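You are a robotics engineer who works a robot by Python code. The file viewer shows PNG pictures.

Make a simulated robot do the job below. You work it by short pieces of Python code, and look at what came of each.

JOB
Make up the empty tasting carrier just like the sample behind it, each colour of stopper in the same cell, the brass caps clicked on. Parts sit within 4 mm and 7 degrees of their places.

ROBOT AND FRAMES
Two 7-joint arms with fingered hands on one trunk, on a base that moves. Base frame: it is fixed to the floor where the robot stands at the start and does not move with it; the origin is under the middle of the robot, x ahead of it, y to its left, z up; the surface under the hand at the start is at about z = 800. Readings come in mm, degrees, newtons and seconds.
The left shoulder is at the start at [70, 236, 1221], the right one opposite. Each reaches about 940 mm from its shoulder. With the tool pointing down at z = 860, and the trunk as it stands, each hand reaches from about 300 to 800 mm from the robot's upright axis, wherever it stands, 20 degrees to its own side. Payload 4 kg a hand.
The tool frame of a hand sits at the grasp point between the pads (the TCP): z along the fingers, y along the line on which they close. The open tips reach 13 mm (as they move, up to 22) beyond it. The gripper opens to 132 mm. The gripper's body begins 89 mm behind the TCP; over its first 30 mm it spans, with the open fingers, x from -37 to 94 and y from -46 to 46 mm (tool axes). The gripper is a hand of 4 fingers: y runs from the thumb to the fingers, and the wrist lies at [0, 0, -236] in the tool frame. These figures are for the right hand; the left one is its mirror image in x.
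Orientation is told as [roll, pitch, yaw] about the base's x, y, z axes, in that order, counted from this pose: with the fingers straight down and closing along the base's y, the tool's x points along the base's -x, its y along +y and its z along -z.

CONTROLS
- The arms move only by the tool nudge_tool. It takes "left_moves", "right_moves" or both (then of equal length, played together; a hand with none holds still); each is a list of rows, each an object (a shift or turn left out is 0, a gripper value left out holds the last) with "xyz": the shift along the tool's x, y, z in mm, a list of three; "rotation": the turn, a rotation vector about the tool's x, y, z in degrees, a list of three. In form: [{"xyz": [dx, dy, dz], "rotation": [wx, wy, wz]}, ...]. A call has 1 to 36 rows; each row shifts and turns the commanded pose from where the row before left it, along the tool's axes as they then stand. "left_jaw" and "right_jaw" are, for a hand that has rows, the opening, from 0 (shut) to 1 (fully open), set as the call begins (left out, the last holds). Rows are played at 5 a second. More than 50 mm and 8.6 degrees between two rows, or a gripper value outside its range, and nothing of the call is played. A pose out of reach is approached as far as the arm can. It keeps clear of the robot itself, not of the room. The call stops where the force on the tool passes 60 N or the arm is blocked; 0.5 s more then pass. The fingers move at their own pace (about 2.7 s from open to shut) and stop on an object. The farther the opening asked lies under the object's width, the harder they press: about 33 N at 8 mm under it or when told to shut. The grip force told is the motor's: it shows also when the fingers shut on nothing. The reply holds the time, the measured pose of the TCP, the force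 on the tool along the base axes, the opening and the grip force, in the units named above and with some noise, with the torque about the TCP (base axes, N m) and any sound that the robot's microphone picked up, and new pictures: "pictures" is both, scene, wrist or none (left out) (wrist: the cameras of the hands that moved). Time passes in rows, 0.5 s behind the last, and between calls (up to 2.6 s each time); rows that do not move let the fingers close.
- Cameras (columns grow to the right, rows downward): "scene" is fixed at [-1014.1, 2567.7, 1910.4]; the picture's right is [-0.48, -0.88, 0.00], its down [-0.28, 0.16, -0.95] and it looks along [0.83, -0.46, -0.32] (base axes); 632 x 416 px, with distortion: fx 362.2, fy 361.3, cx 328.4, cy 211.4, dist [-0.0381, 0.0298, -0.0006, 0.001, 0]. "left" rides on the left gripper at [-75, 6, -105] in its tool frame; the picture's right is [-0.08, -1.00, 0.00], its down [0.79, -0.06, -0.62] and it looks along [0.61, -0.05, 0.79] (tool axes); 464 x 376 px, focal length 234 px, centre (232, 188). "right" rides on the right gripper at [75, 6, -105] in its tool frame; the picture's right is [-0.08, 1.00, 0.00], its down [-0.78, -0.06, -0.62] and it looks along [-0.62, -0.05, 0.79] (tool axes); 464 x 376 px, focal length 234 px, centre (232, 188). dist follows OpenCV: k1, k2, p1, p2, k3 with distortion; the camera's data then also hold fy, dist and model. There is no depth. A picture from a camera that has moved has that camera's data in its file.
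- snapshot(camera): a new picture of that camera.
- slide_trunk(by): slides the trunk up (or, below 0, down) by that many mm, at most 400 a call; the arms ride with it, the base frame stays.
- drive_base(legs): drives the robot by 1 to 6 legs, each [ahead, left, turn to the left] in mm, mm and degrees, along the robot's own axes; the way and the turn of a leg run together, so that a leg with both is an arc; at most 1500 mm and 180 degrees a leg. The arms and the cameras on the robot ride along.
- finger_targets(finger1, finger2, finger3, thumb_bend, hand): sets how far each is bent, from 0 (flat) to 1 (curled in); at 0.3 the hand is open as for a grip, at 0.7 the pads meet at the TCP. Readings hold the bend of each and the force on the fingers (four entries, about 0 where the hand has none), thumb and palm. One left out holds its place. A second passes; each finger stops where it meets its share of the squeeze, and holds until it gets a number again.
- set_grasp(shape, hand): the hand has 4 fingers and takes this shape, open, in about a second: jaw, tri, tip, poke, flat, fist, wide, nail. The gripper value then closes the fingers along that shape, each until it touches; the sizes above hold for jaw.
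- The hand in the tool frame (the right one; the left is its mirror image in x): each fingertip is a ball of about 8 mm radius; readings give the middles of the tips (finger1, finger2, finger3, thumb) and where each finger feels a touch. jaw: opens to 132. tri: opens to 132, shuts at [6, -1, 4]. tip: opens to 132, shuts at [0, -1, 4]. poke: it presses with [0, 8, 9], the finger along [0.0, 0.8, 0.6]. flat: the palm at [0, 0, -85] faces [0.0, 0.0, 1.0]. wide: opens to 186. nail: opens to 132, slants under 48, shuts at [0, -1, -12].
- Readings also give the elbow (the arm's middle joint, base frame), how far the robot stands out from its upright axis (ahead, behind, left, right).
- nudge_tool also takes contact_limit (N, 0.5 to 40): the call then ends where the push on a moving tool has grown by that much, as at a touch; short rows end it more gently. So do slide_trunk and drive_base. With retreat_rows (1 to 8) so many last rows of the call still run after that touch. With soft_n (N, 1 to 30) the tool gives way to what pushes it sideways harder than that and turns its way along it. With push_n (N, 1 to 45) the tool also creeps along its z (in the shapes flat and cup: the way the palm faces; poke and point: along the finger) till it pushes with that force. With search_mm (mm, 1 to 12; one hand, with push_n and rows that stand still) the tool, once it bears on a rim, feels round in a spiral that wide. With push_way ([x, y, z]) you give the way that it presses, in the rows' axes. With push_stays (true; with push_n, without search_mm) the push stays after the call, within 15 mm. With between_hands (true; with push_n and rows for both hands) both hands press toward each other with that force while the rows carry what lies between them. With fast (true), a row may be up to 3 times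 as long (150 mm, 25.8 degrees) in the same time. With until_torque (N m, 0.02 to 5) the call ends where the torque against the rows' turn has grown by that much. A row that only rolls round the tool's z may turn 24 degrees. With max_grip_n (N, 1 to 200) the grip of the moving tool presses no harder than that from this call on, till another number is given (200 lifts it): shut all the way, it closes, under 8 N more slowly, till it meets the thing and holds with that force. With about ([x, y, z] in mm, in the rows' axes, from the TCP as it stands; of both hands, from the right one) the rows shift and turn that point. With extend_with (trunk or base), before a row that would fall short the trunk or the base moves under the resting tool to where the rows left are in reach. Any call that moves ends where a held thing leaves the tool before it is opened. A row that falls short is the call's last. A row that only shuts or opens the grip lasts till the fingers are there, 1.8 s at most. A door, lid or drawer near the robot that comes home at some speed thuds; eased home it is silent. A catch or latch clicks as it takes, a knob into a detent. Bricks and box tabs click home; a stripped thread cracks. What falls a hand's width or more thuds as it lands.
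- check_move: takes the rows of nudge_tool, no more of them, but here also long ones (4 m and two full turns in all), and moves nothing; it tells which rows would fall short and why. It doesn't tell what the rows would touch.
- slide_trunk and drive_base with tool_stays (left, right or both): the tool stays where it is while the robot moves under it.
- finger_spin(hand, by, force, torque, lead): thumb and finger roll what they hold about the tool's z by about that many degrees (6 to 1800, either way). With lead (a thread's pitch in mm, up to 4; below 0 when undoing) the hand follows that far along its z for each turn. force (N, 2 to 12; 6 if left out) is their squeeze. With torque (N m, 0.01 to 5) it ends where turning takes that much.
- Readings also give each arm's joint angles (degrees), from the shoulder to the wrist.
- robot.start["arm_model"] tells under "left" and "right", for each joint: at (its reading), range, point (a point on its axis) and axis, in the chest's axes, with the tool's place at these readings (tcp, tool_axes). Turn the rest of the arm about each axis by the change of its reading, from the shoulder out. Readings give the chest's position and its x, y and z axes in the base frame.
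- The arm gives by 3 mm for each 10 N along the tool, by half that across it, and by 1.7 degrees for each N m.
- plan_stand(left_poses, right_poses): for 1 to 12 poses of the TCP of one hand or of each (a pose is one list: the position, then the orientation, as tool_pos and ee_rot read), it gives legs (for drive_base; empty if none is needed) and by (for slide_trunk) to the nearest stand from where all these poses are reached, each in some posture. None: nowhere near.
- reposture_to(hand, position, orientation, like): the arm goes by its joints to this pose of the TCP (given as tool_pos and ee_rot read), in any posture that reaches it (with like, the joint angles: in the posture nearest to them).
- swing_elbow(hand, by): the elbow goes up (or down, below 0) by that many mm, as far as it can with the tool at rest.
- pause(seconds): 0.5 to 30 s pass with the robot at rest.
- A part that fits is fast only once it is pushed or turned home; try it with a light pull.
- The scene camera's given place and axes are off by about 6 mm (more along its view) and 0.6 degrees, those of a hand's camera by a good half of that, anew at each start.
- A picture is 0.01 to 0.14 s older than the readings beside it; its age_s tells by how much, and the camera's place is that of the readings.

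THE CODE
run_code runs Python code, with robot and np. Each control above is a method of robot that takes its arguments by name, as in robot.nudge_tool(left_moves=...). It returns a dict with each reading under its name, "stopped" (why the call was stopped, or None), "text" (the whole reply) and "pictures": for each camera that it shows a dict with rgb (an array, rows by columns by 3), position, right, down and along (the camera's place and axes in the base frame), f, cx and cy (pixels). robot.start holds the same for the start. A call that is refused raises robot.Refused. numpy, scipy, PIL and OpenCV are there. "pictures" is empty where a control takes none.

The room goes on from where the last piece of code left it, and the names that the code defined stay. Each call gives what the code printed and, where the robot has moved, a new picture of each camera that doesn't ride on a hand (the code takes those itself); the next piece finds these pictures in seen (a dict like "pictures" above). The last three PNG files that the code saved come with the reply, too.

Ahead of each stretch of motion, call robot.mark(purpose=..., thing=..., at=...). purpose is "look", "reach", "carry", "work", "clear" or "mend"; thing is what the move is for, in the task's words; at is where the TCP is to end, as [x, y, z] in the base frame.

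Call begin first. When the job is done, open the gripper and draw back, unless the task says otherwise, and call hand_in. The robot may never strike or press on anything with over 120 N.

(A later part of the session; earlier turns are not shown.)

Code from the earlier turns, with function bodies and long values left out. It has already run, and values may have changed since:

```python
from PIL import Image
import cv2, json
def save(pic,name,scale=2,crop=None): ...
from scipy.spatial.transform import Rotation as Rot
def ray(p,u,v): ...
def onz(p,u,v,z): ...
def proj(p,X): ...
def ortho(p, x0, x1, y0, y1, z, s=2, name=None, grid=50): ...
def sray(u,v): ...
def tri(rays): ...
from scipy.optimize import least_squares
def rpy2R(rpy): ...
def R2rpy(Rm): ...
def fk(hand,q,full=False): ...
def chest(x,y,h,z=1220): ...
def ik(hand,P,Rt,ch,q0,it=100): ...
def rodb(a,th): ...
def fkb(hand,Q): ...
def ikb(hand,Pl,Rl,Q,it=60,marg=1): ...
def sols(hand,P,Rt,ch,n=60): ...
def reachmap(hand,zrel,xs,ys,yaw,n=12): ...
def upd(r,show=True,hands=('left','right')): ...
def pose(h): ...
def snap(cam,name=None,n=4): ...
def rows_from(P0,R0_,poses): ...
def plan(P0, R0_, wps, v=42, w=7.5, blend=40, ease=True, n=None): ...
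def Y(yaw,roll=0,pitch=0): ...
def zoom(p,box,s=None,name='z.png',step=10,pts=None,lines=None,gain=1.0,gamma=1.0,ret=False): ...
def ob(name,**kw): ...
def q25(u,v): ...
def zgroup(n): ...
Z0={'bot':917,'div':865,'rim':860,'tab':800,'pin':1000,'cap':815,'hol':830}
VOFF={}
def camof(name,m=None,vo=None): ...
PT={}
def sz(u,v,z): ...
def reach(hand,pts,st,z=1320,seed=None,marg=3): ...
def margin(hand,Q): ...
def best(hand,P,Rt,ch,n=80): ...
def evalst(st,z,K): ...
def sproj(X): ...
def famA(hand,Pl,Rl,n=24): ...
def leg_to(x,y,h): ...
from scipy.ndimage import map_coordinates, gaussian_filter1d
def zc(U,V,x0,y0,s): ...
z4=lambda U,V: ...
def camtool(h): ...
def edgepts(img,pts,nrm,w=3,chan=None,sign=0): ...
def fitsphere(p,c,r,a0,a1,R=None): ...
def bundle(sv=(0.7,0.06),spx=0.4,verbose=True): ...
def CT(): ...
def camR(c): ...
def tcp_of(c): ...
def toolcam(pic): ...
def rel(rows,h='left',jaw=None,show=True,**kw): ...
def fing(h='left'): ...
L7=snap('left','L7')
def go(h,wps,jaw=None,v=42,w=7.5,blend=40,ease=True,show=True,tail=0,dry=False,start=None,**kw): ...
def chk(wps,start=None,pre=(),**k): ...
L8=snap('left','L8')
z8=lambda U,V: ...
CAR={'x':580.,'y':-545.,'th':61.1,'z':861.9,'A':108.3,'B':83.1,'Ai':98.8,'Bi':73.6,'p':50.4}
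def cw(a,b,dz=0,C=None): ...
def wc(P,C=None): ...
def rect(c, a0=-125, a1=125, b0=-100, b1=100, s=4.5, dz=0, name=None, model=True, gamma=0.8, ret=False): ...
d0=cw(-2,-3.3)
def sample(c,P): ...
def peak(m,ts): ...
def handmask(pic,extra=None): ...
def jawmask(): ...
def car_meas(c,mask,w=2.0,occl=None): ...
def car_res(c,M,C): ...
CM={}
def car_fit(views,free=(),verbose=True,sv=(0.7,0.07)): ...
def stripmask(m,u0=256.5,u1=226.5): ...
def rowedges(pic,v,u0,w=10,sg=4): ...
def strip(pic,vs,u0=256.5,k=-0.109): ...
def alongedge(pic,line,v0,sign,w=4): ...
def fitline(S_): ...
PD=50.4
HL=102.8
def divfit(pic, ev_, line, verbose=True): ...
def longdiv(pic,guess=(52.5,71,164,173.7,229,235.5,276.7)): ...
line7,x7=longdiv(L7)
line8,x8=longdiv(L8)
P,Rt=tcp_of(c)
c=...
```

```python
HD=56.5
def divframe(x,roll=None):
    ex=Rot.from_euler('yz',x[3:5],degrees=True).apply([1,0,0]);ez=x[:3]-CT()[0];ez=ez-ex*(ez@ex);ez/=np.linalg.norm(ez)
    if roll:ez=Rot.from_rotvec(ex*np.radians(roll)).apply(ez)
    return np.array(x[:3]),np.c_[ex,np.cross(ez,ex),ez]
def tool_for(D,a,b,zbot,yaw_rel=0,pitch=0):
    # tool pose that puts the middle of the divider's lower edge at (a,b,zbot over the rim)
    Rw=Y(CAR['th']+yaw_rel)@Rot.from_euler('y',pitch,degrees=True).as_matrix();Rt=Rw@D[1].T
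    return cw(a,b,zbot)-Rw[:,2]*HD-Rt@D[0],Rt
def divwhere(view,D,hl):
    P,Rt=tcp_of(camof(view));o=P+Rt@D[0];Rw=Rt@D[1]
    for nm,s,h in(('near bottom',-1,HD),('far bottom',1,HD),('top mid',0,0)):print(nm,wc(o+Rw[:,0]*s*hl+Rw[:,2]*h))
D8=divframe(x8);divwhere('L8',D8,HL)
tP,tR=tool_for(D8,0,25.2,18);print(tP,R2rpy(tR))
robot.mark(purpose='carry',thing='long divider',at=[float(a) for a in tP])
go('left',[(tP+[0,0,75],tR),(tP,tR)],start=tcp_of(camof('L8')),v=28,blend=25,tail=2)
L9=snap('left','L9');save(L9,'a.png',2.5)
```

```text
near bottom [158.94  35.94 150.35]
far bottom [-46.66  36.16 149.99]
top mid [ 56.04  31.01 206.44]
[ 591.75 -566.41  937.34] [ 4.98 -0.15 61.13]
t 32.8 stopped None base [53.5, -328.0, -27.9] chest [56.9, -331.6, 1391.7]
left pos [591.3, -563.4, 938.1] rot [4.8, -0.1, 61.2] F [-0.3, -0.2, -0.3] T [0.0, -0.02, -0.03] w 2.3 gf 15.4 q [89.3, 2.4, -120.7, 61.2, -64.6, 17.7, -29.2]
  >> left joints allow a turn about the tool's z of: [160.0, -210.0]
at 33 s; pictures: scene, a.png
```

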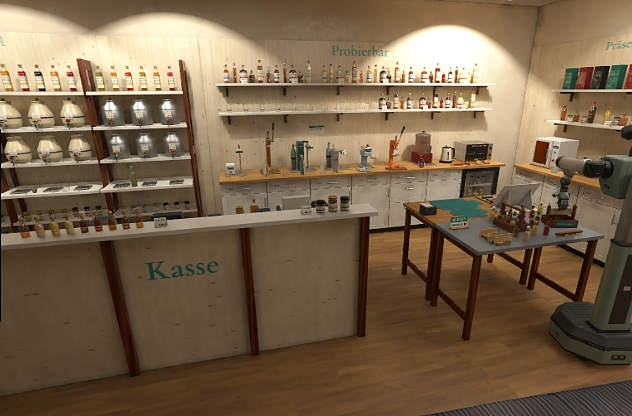

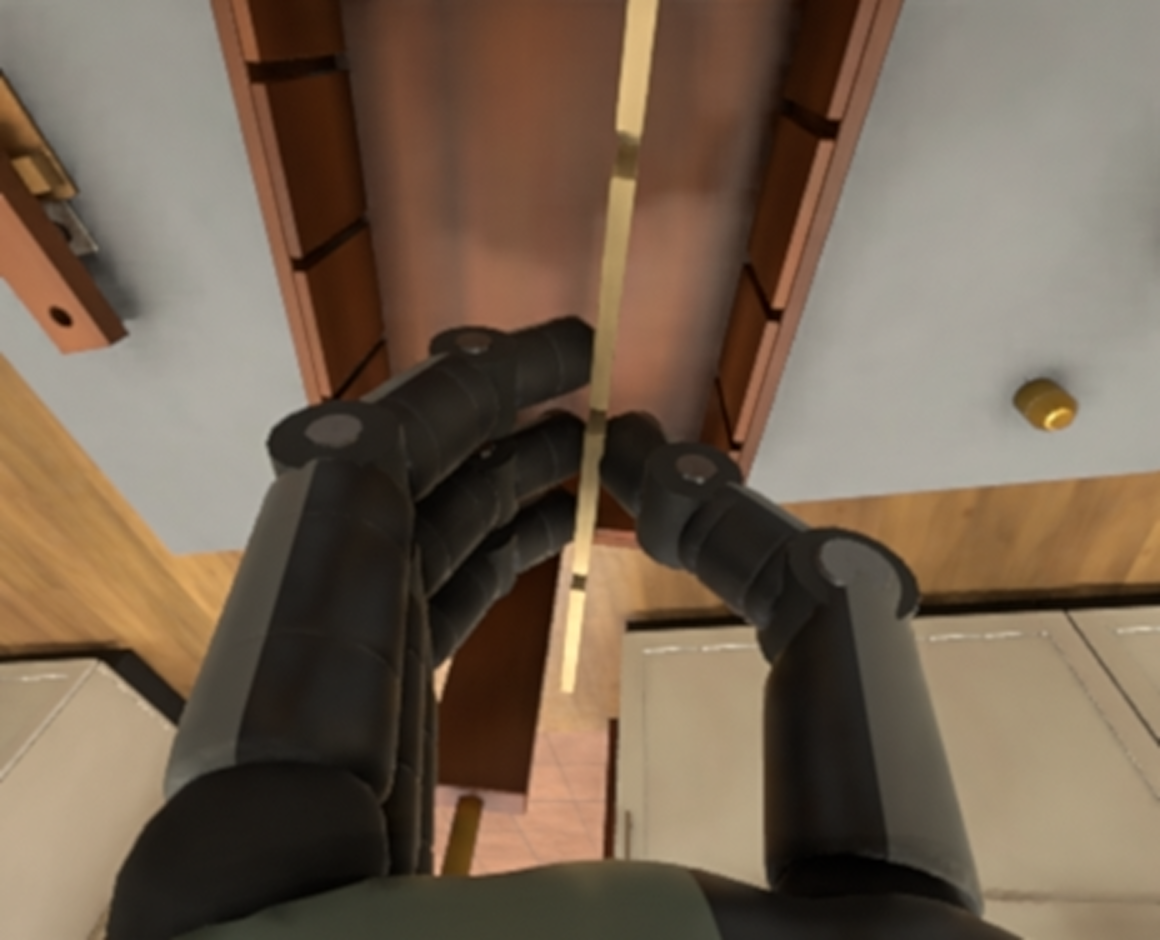

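```python
rect(camof('L9'),name='a.png')
for w in(3.0,2,1.5):
    CM['L9']=car_meas(camof('L9'),stripmask(jawmask()),w);car_fit(['L9'],(),verbose=w<2,sv=(2,0.1))
CAR['z']=863.5
for it in range(2):
    for v in('L8','L9'):CM[v]=car_meas(camof(v),stripmask(jawmask()),1.8)
    car_fit(['L8','L9'],('x','y','th','z','A','B','Ai','Bi','Am','Bm','p'),verbose=it==1)
print([(m[0],m[1],round(m[4],1)) for m in CM['L9'] if m[2]=='p'])
line9,x9=longdiv(L9);D9=divframe(x9);divwhere('L9',D9,HL)
zoom(L9,(80,0,200,170),6.5,'b.png',gamma=0.7,pts=[m[3] for m in CM['L9']])
rect(camof('L9'),20,80,-100,-50,s=16,name='c.png',gamma=0.6)
```

```text
L9 n 43 rms 0.11 voff [ 0.26 -0.3  -0.72 -0.   -0.01  0.02] {(1, -1, 'B'): (6, 0.12), (1, -1, 'Bm'): (6, 0.07), (1, -1, 'Bi'): (6, -0.14), (0, 0, 'p'): (2, -0.01), (0, 1, 'p'): (2, 0.01), (1, 1, 'B'): (7, -0.16), (1, 1, 'Bm'): (7, -0.02), (1, 1, 'Bi'): (7, 0.1)}
L8 n 61 rms 0.11 voff [-0.13  0.12  0.32 -0.01 -0.01 -0.02] {(0, 1, 'Am'): (2, 0.0), (1, -1, 'B'): (9, -0.05), (1, -1, 'Bm'): (9, 0.01), (1, -1, 'Bi'): (9, 0.01), (0, 0, 'p'): (2, 0.06), (0, 1, 'p'): (2, -0.02), (1, 1, 'B'): (9, 0.08), (1, 1, 'Bm'): (9, 0.06), (1, 1, 'Bi'): (9, -0.08), (0, -1, 'p'): (1, -0.07)}
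L9 n 43 rms 0.08 voff [ 0.11 -0.12 -0.32  0.   -0.    0.01] {(1, -1, 'B'): (6, 0.06), (1, -1, 'Bm'): (6, 0.06), (1, -1, 'Bi'): (6, -0.09), (0, 0, 'p'): (2, -0.01), (0, 1, 'p'): (2, 0.0), (1, 1, 'B'): (7, -0.1), (1, 1, 'Bm'): (7, -0.0), (1, 1, 'Bi'): (7, 0.04)}
{'x': 575.67, 'y': -544.93, 'th': 61.06, 'z': 865.14, 'A': 108.3, 'B': 83.07, 'Ai': 98.8, 'Bi': 73.49, 'p': 50.41, 'Am': 102.85, 'Bm': 77.79}
[(0, 0, np.float64(4.4)), (0, 1, np.float64(4.9)), (0, 0, np.float64(4.3)), (0, 1, np.float64(4.7))]
line [-110.64  256.76] 0.05770204948476044 33 [(np.float64(52.66), 28), (np.float64(70.93), 32), (np.float64(163.47), 31), (np.float64(173.4), 16), (np.float64(229.5), 75), (np.float64(235.52), 70), (np.float64(276.46), 30)]
divider in hand xyz,pitch,yaw [-11.48  -0.63  -2.72   0.05   0.1 ] sd [0.06 0.03 0.16 0.11 0.04] res [ 0.2  -0.27  0.04  0.12 -0.23  0.13  0.01]
near bottom [104.27  23.64  17.56]
far bottom [-101.33   23.81   17.56]
top mid [ 1.47 23.67 74.06]
at 33 s; pictures: a.png, b.png, c.png
```

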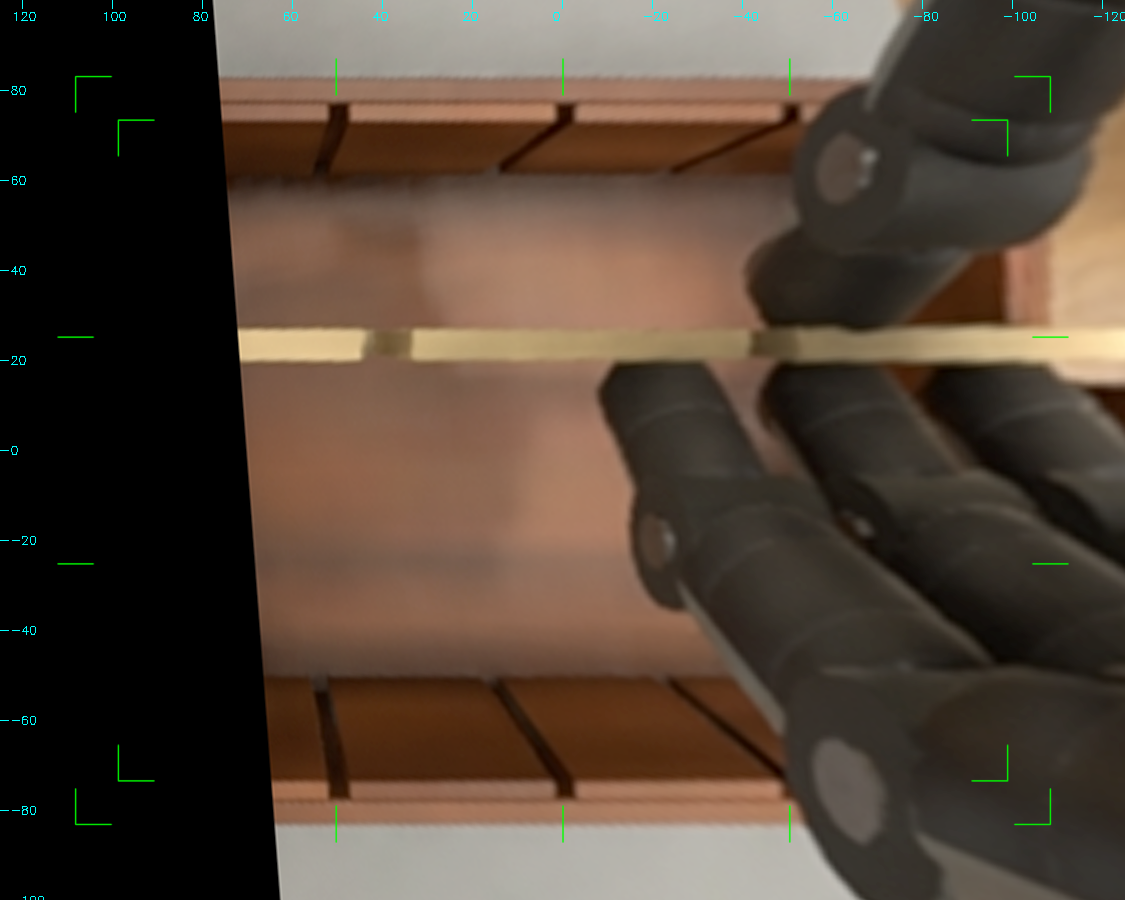

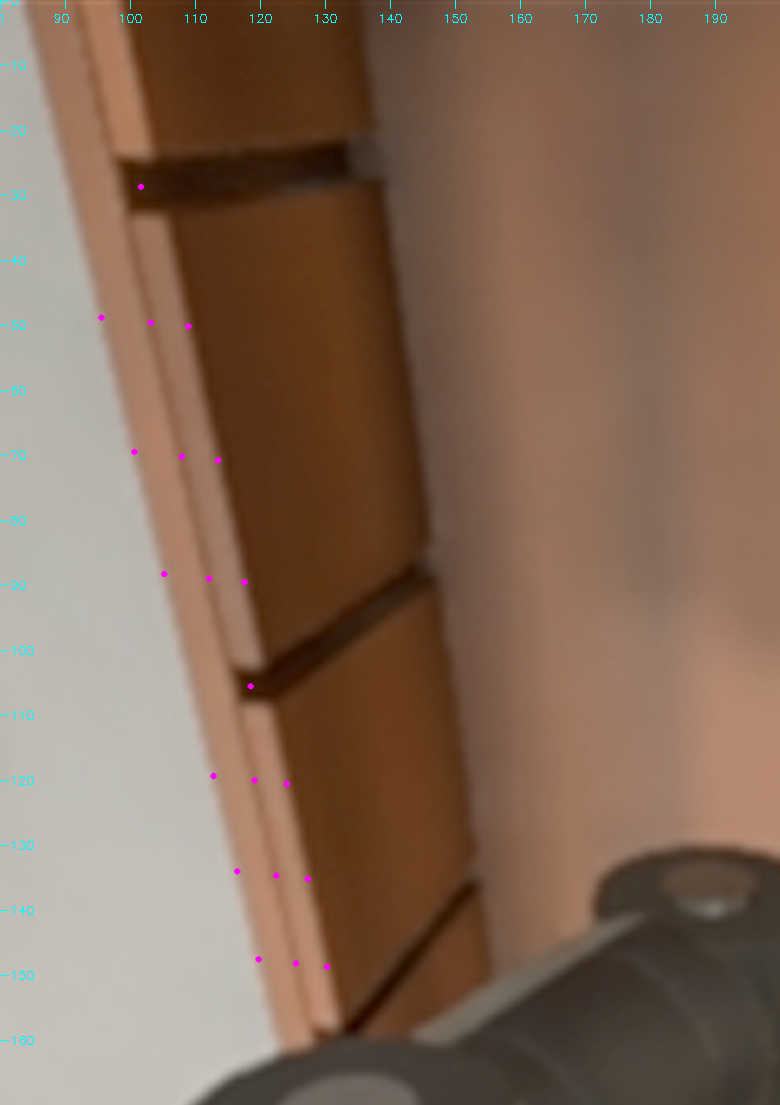

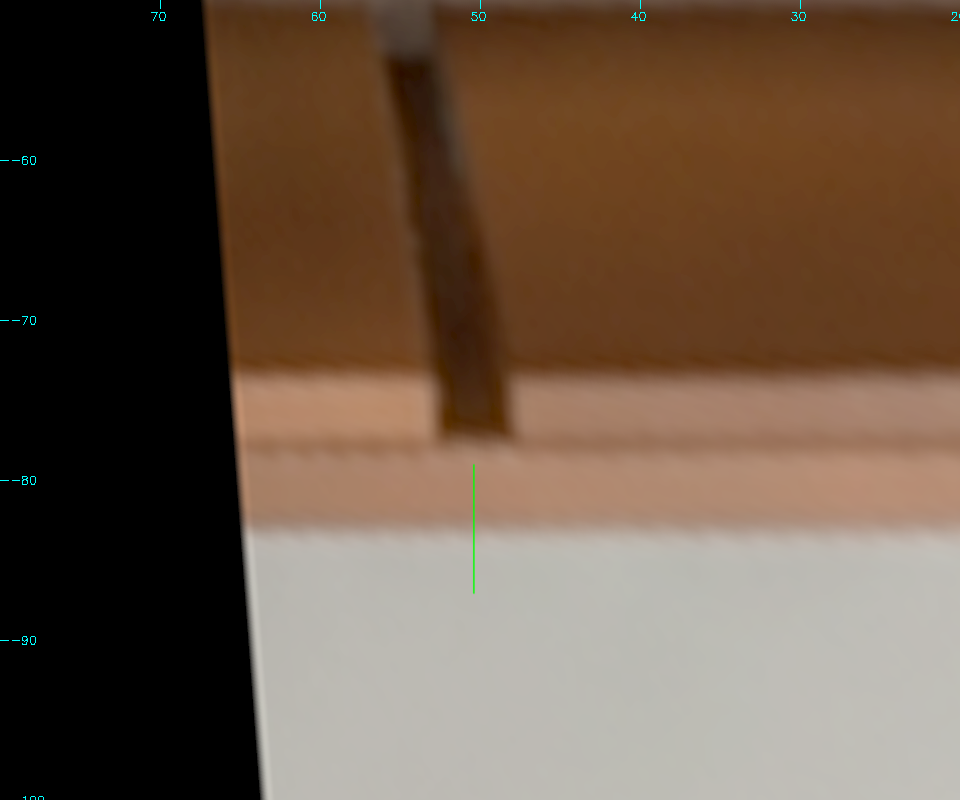

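```python
def relto(view,tP,tR,n=2,frac=None):
    P,Rt=tcp_of(camof(view));rv=Rot.from_matrix(tR@Rt.T).as_rotvec();d=tP-P;ps=[]
    for k in range(1,n+1):
        fl=min(1,k/max(1,n-1));fz=k/n
        ps.append((P+d*[fl,fl,fz],Rot.from_rotvec(rv*fl).as_matrix()@Rt))
    return [tuple(r['xyz'])+tuple(r['rotation']) for r in rows_from(P,Rt,ps)]
def look_div(name,w=(3,1.6),short=False,mask=None):
    p=snap('left',name)
    for a in w:
        CM[name]=car_meas(camof(name),stripmask(jawmask()) if mask is None else mask,a);car_fit([name],(),verbose=False,sv=(2,0.1))
    e=car_res(camof(name),CM[name],CAR);print(name,'n',len(e),'grooves',sum(m[2]=='p' for m in CM[name]),'rms',e.std().round(2),'voff',VOFF[name])
    return p
HL=102.65;HD=55.5
tP,tR=tool_for(D9,0,25.2,4)
rel(relto('L9',tP,tR,3)+[(0,0,0)],contact_limit=3)
L10=look_div('L10');line,x10=longdiv(L10);D10=divframe(x10);divwhere('L10',D10,HL)
rect(camof('L10'),name='a.png')
```

```text
t 33.8 stopped None base [53.5, -328.0, -27.9] chest [56.9, -331.6, 1391.7]
left pos [591.6, -567.1, 923.1] rot [4.8, -0.1, 61.2] F [0.9, -0.1, -0.6] T [0.01, -0.01, 0.03] w 2.3 gf 15.0 q [87.6, 1.2, -121.6, 58.4, -63.7, 18.0, -30.1]
  >> left joints allow a turn about the tool's z of: [160.0, -220.0]
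L10 n 42 grooves 4 rms 0.1 voff [-0.4   0.49 -0.5  -0.04  0.02 -0.08]
line [-110.51  256.76] 0.057155456840224696 36 [(np.float64(52.49), 29), (np.float64(70.98), 31), (np.float64(163.44), 28), (np.float64(173.21), 14), (np.float64(229.47), 70), (np.float64(235.54), 67), (np.float64(276.3), 24)]
divider in hand xyz,pitch,yaw [-11.5   -0.64  -2.69   0.06   0.1 ] sd [0.06 0.03 0.16 0.11 0.04] res [ 0.29 -0.4   0.01  0.24 -0.25  0.07  0.04]
near bottom [102.49  25.58   4.47]
far bottom [-102.81   25.83    4.55]
top mid [-0.14 25.65 60.01]
at 34 s; pictures: scene, a.png
```

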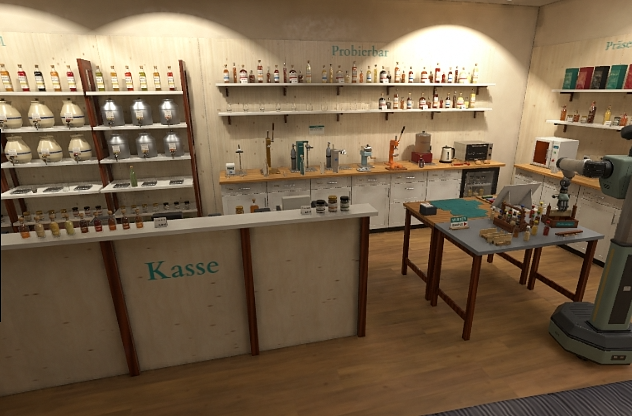

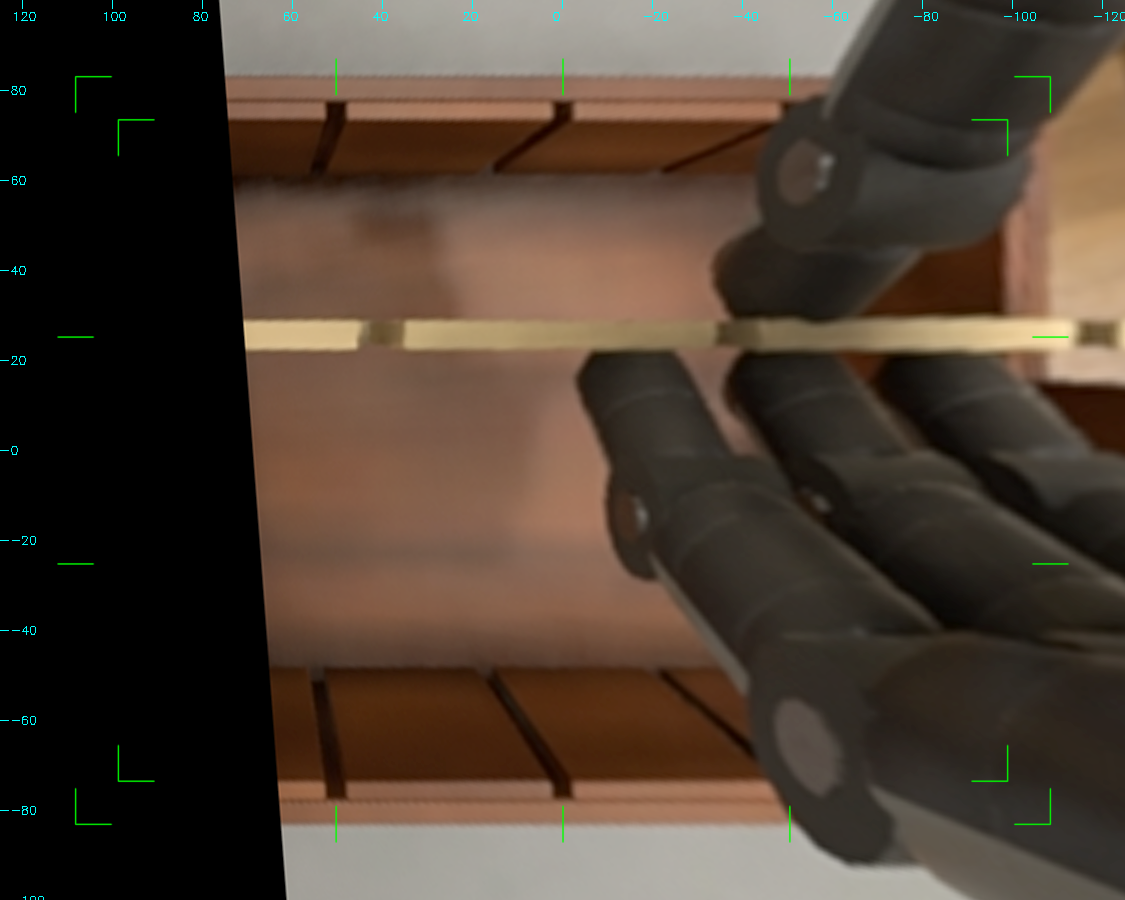

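```python
def wrow(view,d,rv=(0,0,0)):
    # d in carrier axes (a,b,z) -> tool axes
    Rt=tcp_of(camof(view))[1];w=cw(*d)-cw(0,0,0);return tuple(Rt.T@w)+tuple(Rt.T@(cw(*rv)-cw(0,0,0)))
robot.mark(purpose='work',thing='long divider into its grooves',at=[591,-567,868])
rows=[wrow('L10',(0.15,-0.5,-1.5),(0,0,0.06))]+[wrow('L10',(0,0,-1.5))]*7
rel(rows,contact_limit=2.5);fing()
L11=look_div('L11');line,x11=longdiv(L11);D11=divframe(x11);divwhere('L11',D11,HL)
rect(camof('L11'),name='a.png')
```

```text
t 35.9 stopped None base [53.5, -328.0, -27.9] chest [56.8, -331.6, 1391.7]
left pos [592.1, -565.5, 910.1] rot [4.8, -0.1, 61.2] F [-0.3, -0.7, 0.3] T [0.01, 0.03, -0.03] w 2.3 gf 15.1 q [86.3, 0.7, -122.2, 57.0, -62.8, 17.7, -30.6]
  >> left joints allow a turn about the tool's z of: [160.0, -220.0]
tips [[-23.1, 7.1, 4.6], [-0.2, 6.8, 5.8], [23.3, 7.7, 4.8], [-0.2, -9.4, 2.8]] ff [4.5, 4.5, 4.5, 0.0, 13.3, 0.0] bend [0.71, 0.71, 0.71, 0.69]
L11 n 40 grooves 4 rms 0.14 voff [ 0.5   0.06 -0.34 -0.06  0.    0.05]
line [-111.46  256.99] 0.06339203840085976 37 [(np.float64(52.86), 26), (np.float64(71.12), 28), (np.float64(163.57), 24), (np.float64(173.21), 16), (np.float64(229.53), 68), (np.float64(235.59), 67), (np.float64(276.41), 27)]
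divider in hand xyz,pitch,yaw [-11.38  -0.69  -2.55   0.15   0.14] sd [0.06 0.03 0.16 0.11 0.04] res [ 0.22 -0.3  -0.06  0.29 -0.26  0.08  0.03]
near bottom [103.23  25.21  -8.32]
far bottom [-102.07   25.26   -7.81]
top mid [ 0.71 25.2  47.43]
at 36 s; pictures: scene, a.png
```

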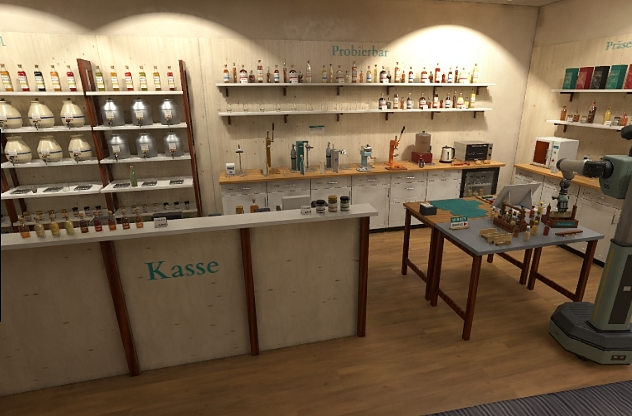

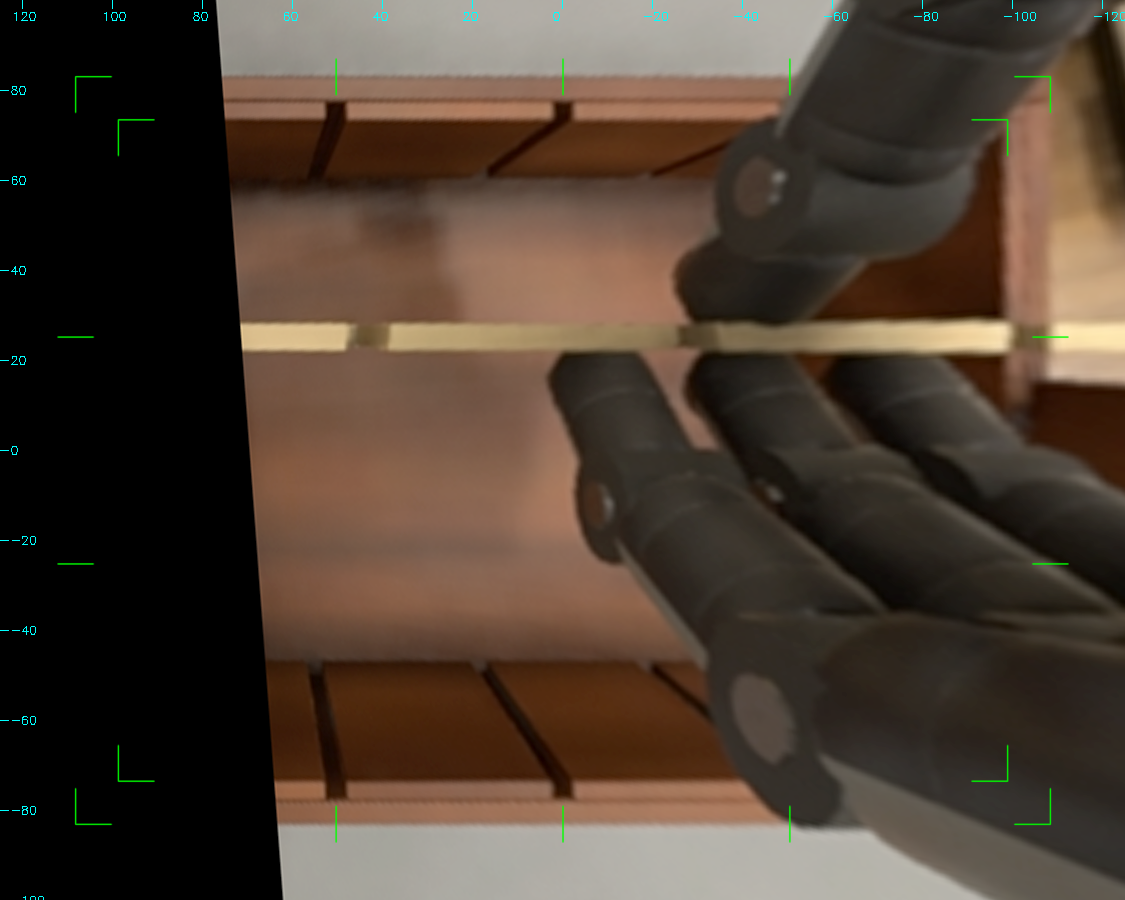

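```python
rows=[wrow('L11',(-0.3,0,-5))]+[wrow('L11',(0,0,-5))]*7+[wrow('L11',(0,0,-2))]*6
rel(rows,contact_limit=3);fing()
L12=look_div('L12');line,x12=longdiv(L12);D12=divframe(x12);divwhere('L12',D12,HL)
save(L12,'a.png',2.5)
```

```text
t 39.5 stopped stopped in row 14 (left hand): the force on the tool changed by as much as was asked; the commanded pose now lies on the row's line, as far along as the tool got base [53.5, -327.9, -27.9] chest [56.7, -331.6, 1391.7]
left pos [591.7, -566.8, 860.6] rot [4.9, -0.1, 61.2] F [0.0, 1.1, 0.2] T [-0.01, 0.01, -0.03] w 2.2 gf 15.0 q [80.3, -2.9, -125.3, 47.9, -59.5, 18.6, -33.3]
  >> left joints allow a turn about the tool's z of: [150.0, -240.0]
  >> stopped in row 14 (left hand): the force on the tool changed by as much as was asked; the commanded pose now lies on the row's line, as far along as the tool got
tips [[-23.1, 7.1, 4.6], [-0.2, 6.8, 5.8], [23.3, 7.7, 4.8], [-0.2, -9.4, 2.8]] ff [4.6, 4.5, 4.4, 0.2, 13.6, 0.1] bend [0.71, 0.71, 0.71, 0.69]
L12 n 40 grooves 4 rms 0.17 voff [ 0.69 -0.25  1.24 -0.05  0.03  0.04]
line [-112.52  257.27] 0.06903847574633395 39 [(np.float64(52.53), 31), (np.float64(71.24), 33), (np.float64(163.45), 20), (np.float64(173.02), 15), (np.float64(229.61), 65), (np.float64(235.61), 71), (np.float64(276.67), 67)]
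divider in hand xyz,pitch,yaw [-11.4   -0.75  -2.47   0.31   0.19] sd [0.06 0.03 0.16 0.11 0.04] res [ 0.42 -0.57 -0.05  0.38 -0.29  0.12 -0.  ]
near bottom [102.46  25.68 -58.38]
far bottom [-102.84   25.61  -57.16]
top mid [ 0.14 25.54 -2.27]
at 39 s; pictures: scene, a.png
```

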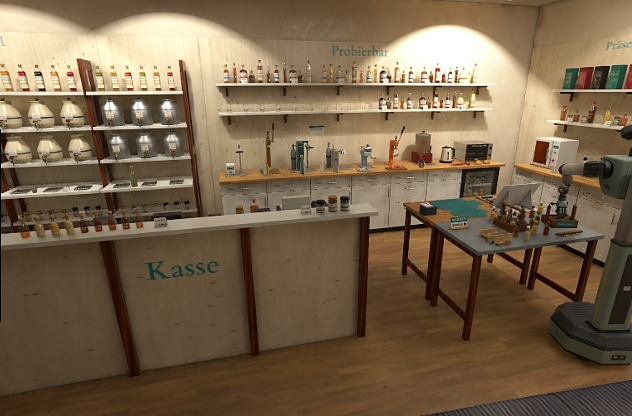

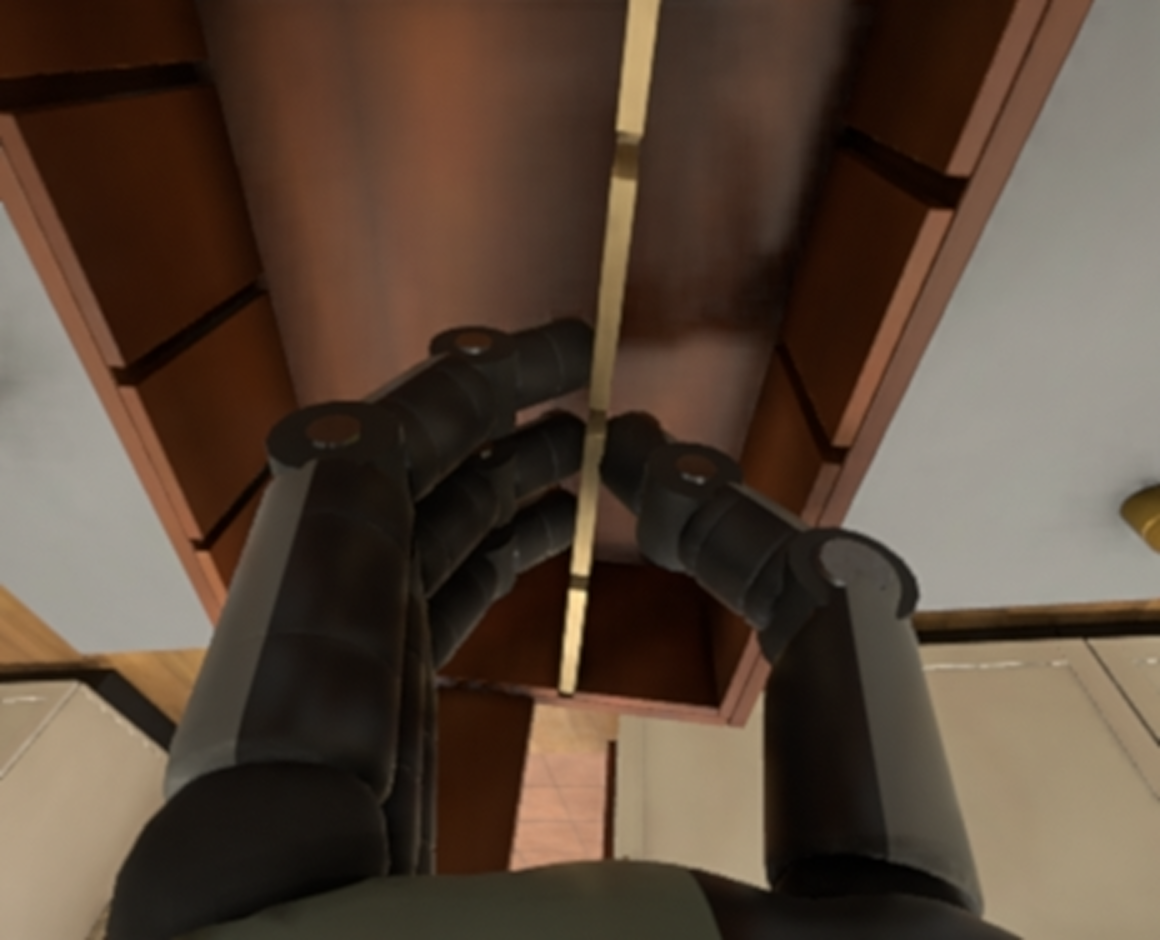

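```python
HD=54.0
Dstd=divframe(np.array([-12,-0.65,-2.7,0,0]))
def tool_at_div(top,yaw,D):
    Rt=Y(yaw)@D[1].T;return np.array(top)-Rt@D[0],Rt
dd=PT['D2b']-PT['D2a'];yaw2=np.degrees(np.arctan2(dd[1],dd[0]));print(PT['D2s2'],yaw2)
gP,gR=tool_at_div(np.r_[PT['D2s2'][:2],861.8],76.35,Dstd)
robot.mark(purpose='clear',thing='long divider',at=[592,-567,1025])
rel([(0,0,0)]*2,jaw=0.11,show=False)
P0,R0_=pose('left')
robot.mark(purpose='reach',thing='second long divider',at=[float(a) for a in gP+[0,0,25]])
W=[(P0+[-4,2,175],R0_),((555,-370,1030),Y(64,4)),((545,-200,985),Y(68,3)),((560,60,965),Y(74,2)),(gP+[0,0,70],gR),(gP+[0,0,25],gR)]
go('left',W,v=42,blend=35,tail=1)
L13=snap('left','L13');c=camof('L13')
zoom(L13,(0,0,464,376),2.6,'a.png',step=20,pts=proj(c,[PT[k] for k in('D2s1','D2s2','D2s3','D2a')]))
```

```text
[577.71 234.42 860.48] 76.09388660862552
t 47.3 stopped None base [53.5, -327.9, -27.9] chest [56.0, -326.3, 1392.3]
left pos [577.5, 223.5, 887.0] rot [5.1, 0.1, 76.3] F [-0.5, -1.1, 0.2] T [-0.01, 0.01, -0.01] w 16.0 gf 0.0 q [83.1, 95.0, -127.0, 71.1, -53.1, 13.1, -95.8]
  >> left joints allow a turn about the tool's z of: [70.0, -270.0]
at 47 s; pictures: scene, a.png
```

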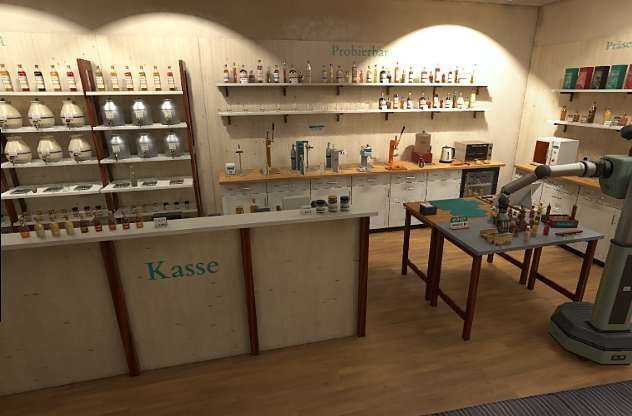

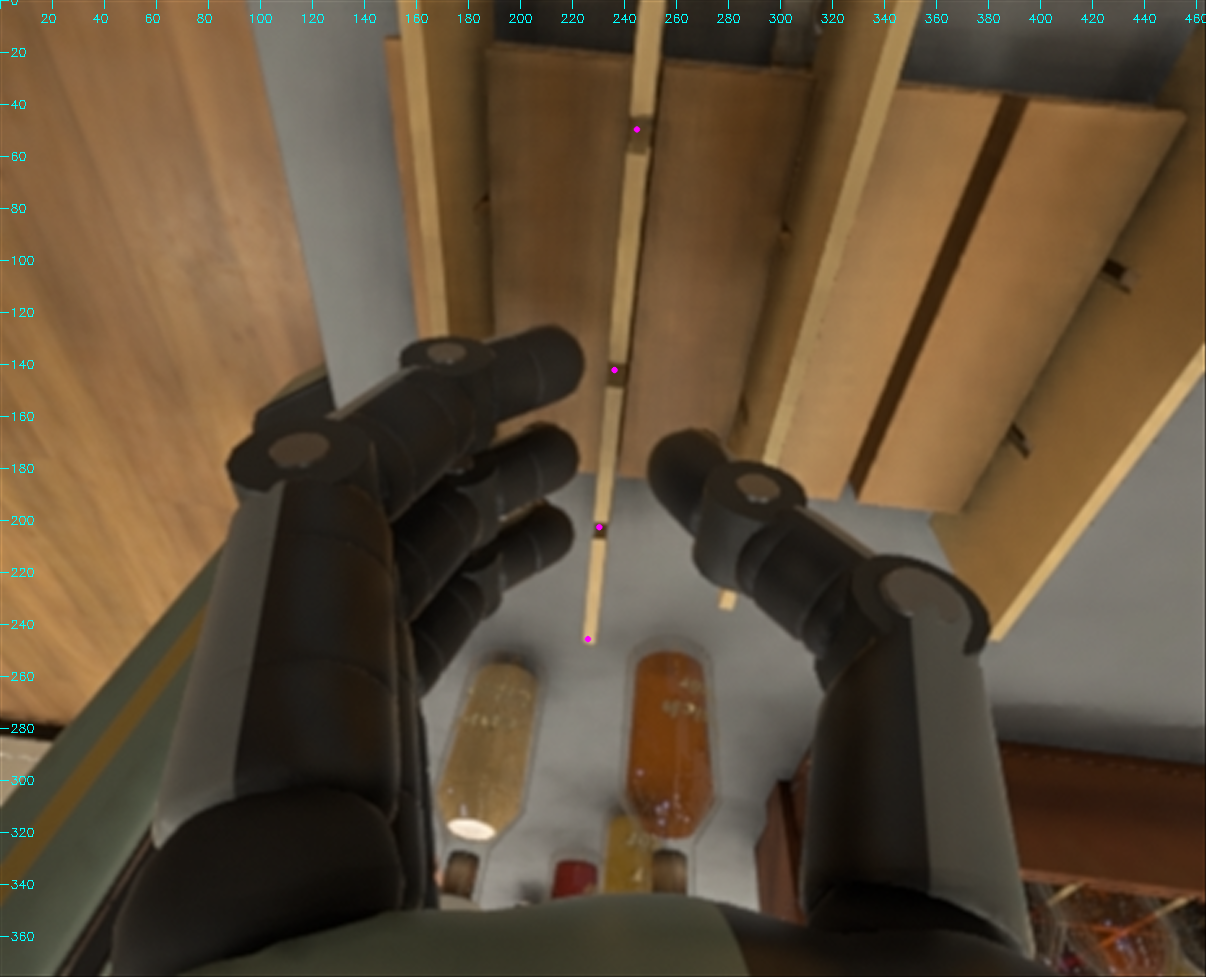

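```python
def longdiv(pic,guess=(52.5,71,164,173.7,229,235.5,276.7),u0=256.5,k=-0.109):
    g=guess;S_=strip(pic,list(range(4,int(g[0])-3,4))+list(range(int(g[1])+5,128,4))+list(range(int(g[4])-14,int(g[4])-3,3))+list(range(int(g[5])+4,int(g[6])-3,3)),u0,k);line,sd,n=fitline(S_)
    e=[alongedge(pic,line,g,s) for g,s in zip(guess,(-1,1,-1,1,-1,1,-1))];print('line',line*[1000,1],round(sd,2),n,[round(float(a),1) for a,b in e if a])
    sw=3.15;ss=[-PD-sw,-PD+sw,-sw,sw,PD-sw,PD+sw,HL]
    return line,divfit(pic,[(a[0],s) for a,s in zip(e,ss) if a[0] and a[1]>5],line)
line,x13=longdiv(L13,(44.5,59,139.5,149,201,207,247.5),251,-0.1)
P,Rt=tcp_of(camof('L13'));top=P+Rt@x13[:3];ex=Rt@divframe(x13)[1][:,0];yw=np.degrees(np.arctan2(-ex[1],-ex[0]));print(top,yw)
gP,gR=tool_at_div(top,yw,Dstd);rows=relto('L13',gP,gR,4);print(np.round(rows,2))
robot.mark(purpose='reach',thing='second long divider',at=[float(a) for a in gP])
rel(rows,contact_limit=4)
rel([(0,0,0)]*3,jaw=0,max_grip_n=15);fing()
L14=snap('left','L14');line,x14=longdiv(L14);save(L14,'a.png',2.5)
```

```text
line [-99.26 250.9 ] 0.06 36 [44.0, 59.3, 139.5, 148.8, 201.0, 207.1, 247.3]
divider in hand xyz,pitch,yaw [-11.19  -0.44  25.19  -0.28   0.13] sd [0.07 0.04 0.22 0.14 0.04] res [ 0.27 -0.33  0.12 -0.1   0.01  0.03 -0.01]
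[577.98 233.76 862.08] 76.17673303882796
[[ 0.27  0.29  7.    0.14 -0.04  0.05]
 [ 0.28  0.31  7.    0.14 -0.04  0.05]
 [ 0.29  0.32  7.    0.14 -0.04  0.05]
 [-0.   -0.6   6.92  0.    0.    0.  ]]
t 48.8 stopped None base [53.5, -327.9, -27.9] chest [56.3, -326.3, 1392.3]
left pos [573.2, 222.6, 859.0] rot [4.9, -0.2, 75.8] F [-0.3, 0.3, -0.1] T [0.01, 0.0, 0.01] w 16.0 gf 0.1 q [79.4, 91.8, -131.4, 70.3, -44.6, 15.4, -91.7]
  >> left joints allow a turn about the tool's z of: [80.0, -260.0]
t 50.6 stopped None base [53.5, -327.9, -27.9] chest [56.0, -326.3, 1392.3]
left pos [572.9, 222.7, 859.2] rot [4.8, -0.2, 75.8] F [-0.2, 0.2, 0.4] T [-0.02, 0.0, 0.01] w 2.0 gf 14.8 q [79.4, 91.9, -131.4, 70.3, -44.6, 15.4, -91.8]
  >> left joints allow a turn about the tool's z of: [80.0, -260.0]
tips [[-22.9, 6.7, 4.9], [0.0, 6.8, 5.3], [22.6, 7.7, 5.4], [-1.6, -10.2, 2.8]] ff [4.3, 3.9, 3.7, 0.0, 11.8, 0.0] bend [0.71, 0.71, 0.7, 0.69]
line [-116.91  258.2 ] 0.07 40 [49.6, 68.7, 161.7, 172.2, 228.1, 234.5, 275.5]
divider in hand xyz,pitch,yaw [-12.46  -0.83  -2.73  -0.06   0.34] sd [0.06 0.03 0.16 0.11 0.04] res [ 0.47 -0.6   0.27 -0.15  0.01  0.07 -0.07]
at 51 s; pictures: scene, a.png
```

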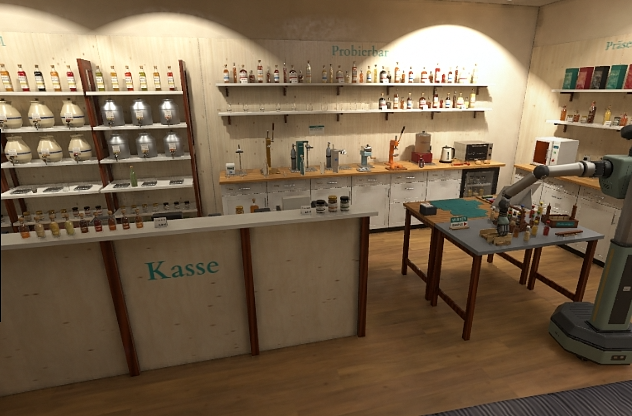

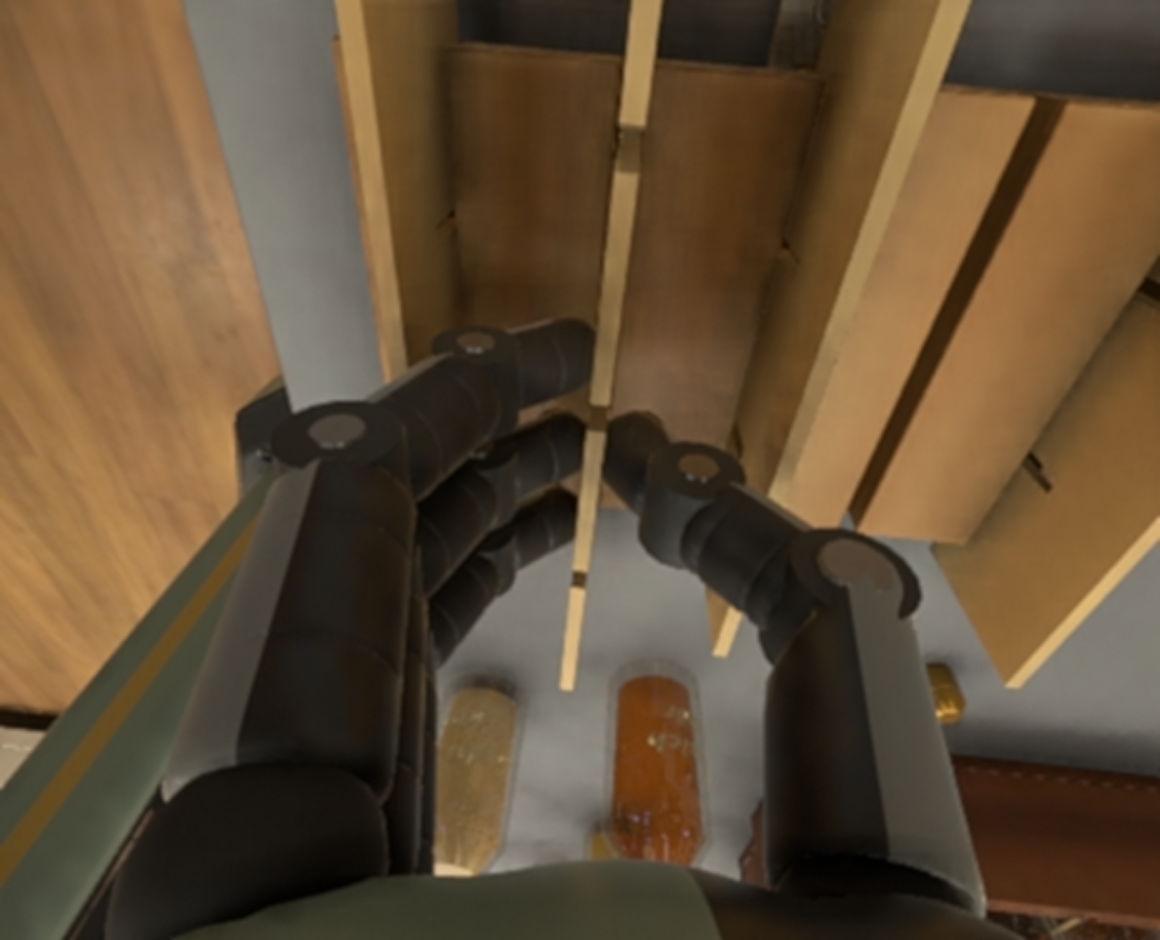

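```python
D14=divframe(x14);tP,tR=tool_for(D14,0,-25.2,15)
P0,R0_=tcp_of(camof('L14'))
W=[(P0+[0,0,135],R0_),((550,60,1000),Y(74,4.9)),((545,-200,1000),Y(67,4.9)),(tP+(cw(6,-10,60)-cw(0,0,0)),tR),(tP,tR)]
robot.mark(purpose='carry',thing='second long divider',at=[float(a) for a in tP])
go('left',W,v=40,blend=30,tail=2,start=(P0,R0_))
L15=look_div('L15',w=(3.5,2,1.6));line,x15=longdiv(L15,(49.6,68.7,161.7,172.2,228.1,234.5,275.5));D15=divframe(x15);divwhere('L15',D15,HL)
rect(camof('L15'),name='a.png');zoom(L15,(225,20,285,100),12,'b.png',gamma=.8)
```

```text
t 57.2 stopped None base [53.5, -328.0, -27.9] chest [57.0, -331.6, 1398.0]
left pos [549.2, -543.3, 931.2] rot [5.0, 0.1, 61.5] F [-0.3, -1.0, 0.3] T [0.01, -0.02, -0.02] w 1.8 gf 15.4 q [86.2, 8.3, -114.2, 73.2, -67.1, 7.7, -24.3]
  >> left joints allow a turn about the tool's z of: [170.0, -200.0]
L15 n 39 grooves 5 rms 0.1 voff [-0.8   0.45  1.35 -0.03  0.   -0.02]
line [-100.66  255.96] 0.49 34 [50.4, 68.1, 161.7, 171.3, 229.0, 235.2, 276.7]
divider in hand xyz,pitch,yaw [-12.14  -1.15  -1.93   0.93  -0.43] sd [0.06 0.03 0.16 0.11 0.04] res [-0.1   0.04 -0.04  0.44 -0.42 -0.07  0.14]
near bottom [102.51 -24.44  11.26]
far bottom [-102.72  -20.94   14.82]
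top mid [  0.83 -22.51  67.03]
at 57 s; pictures: scene, a.png, b.png
```

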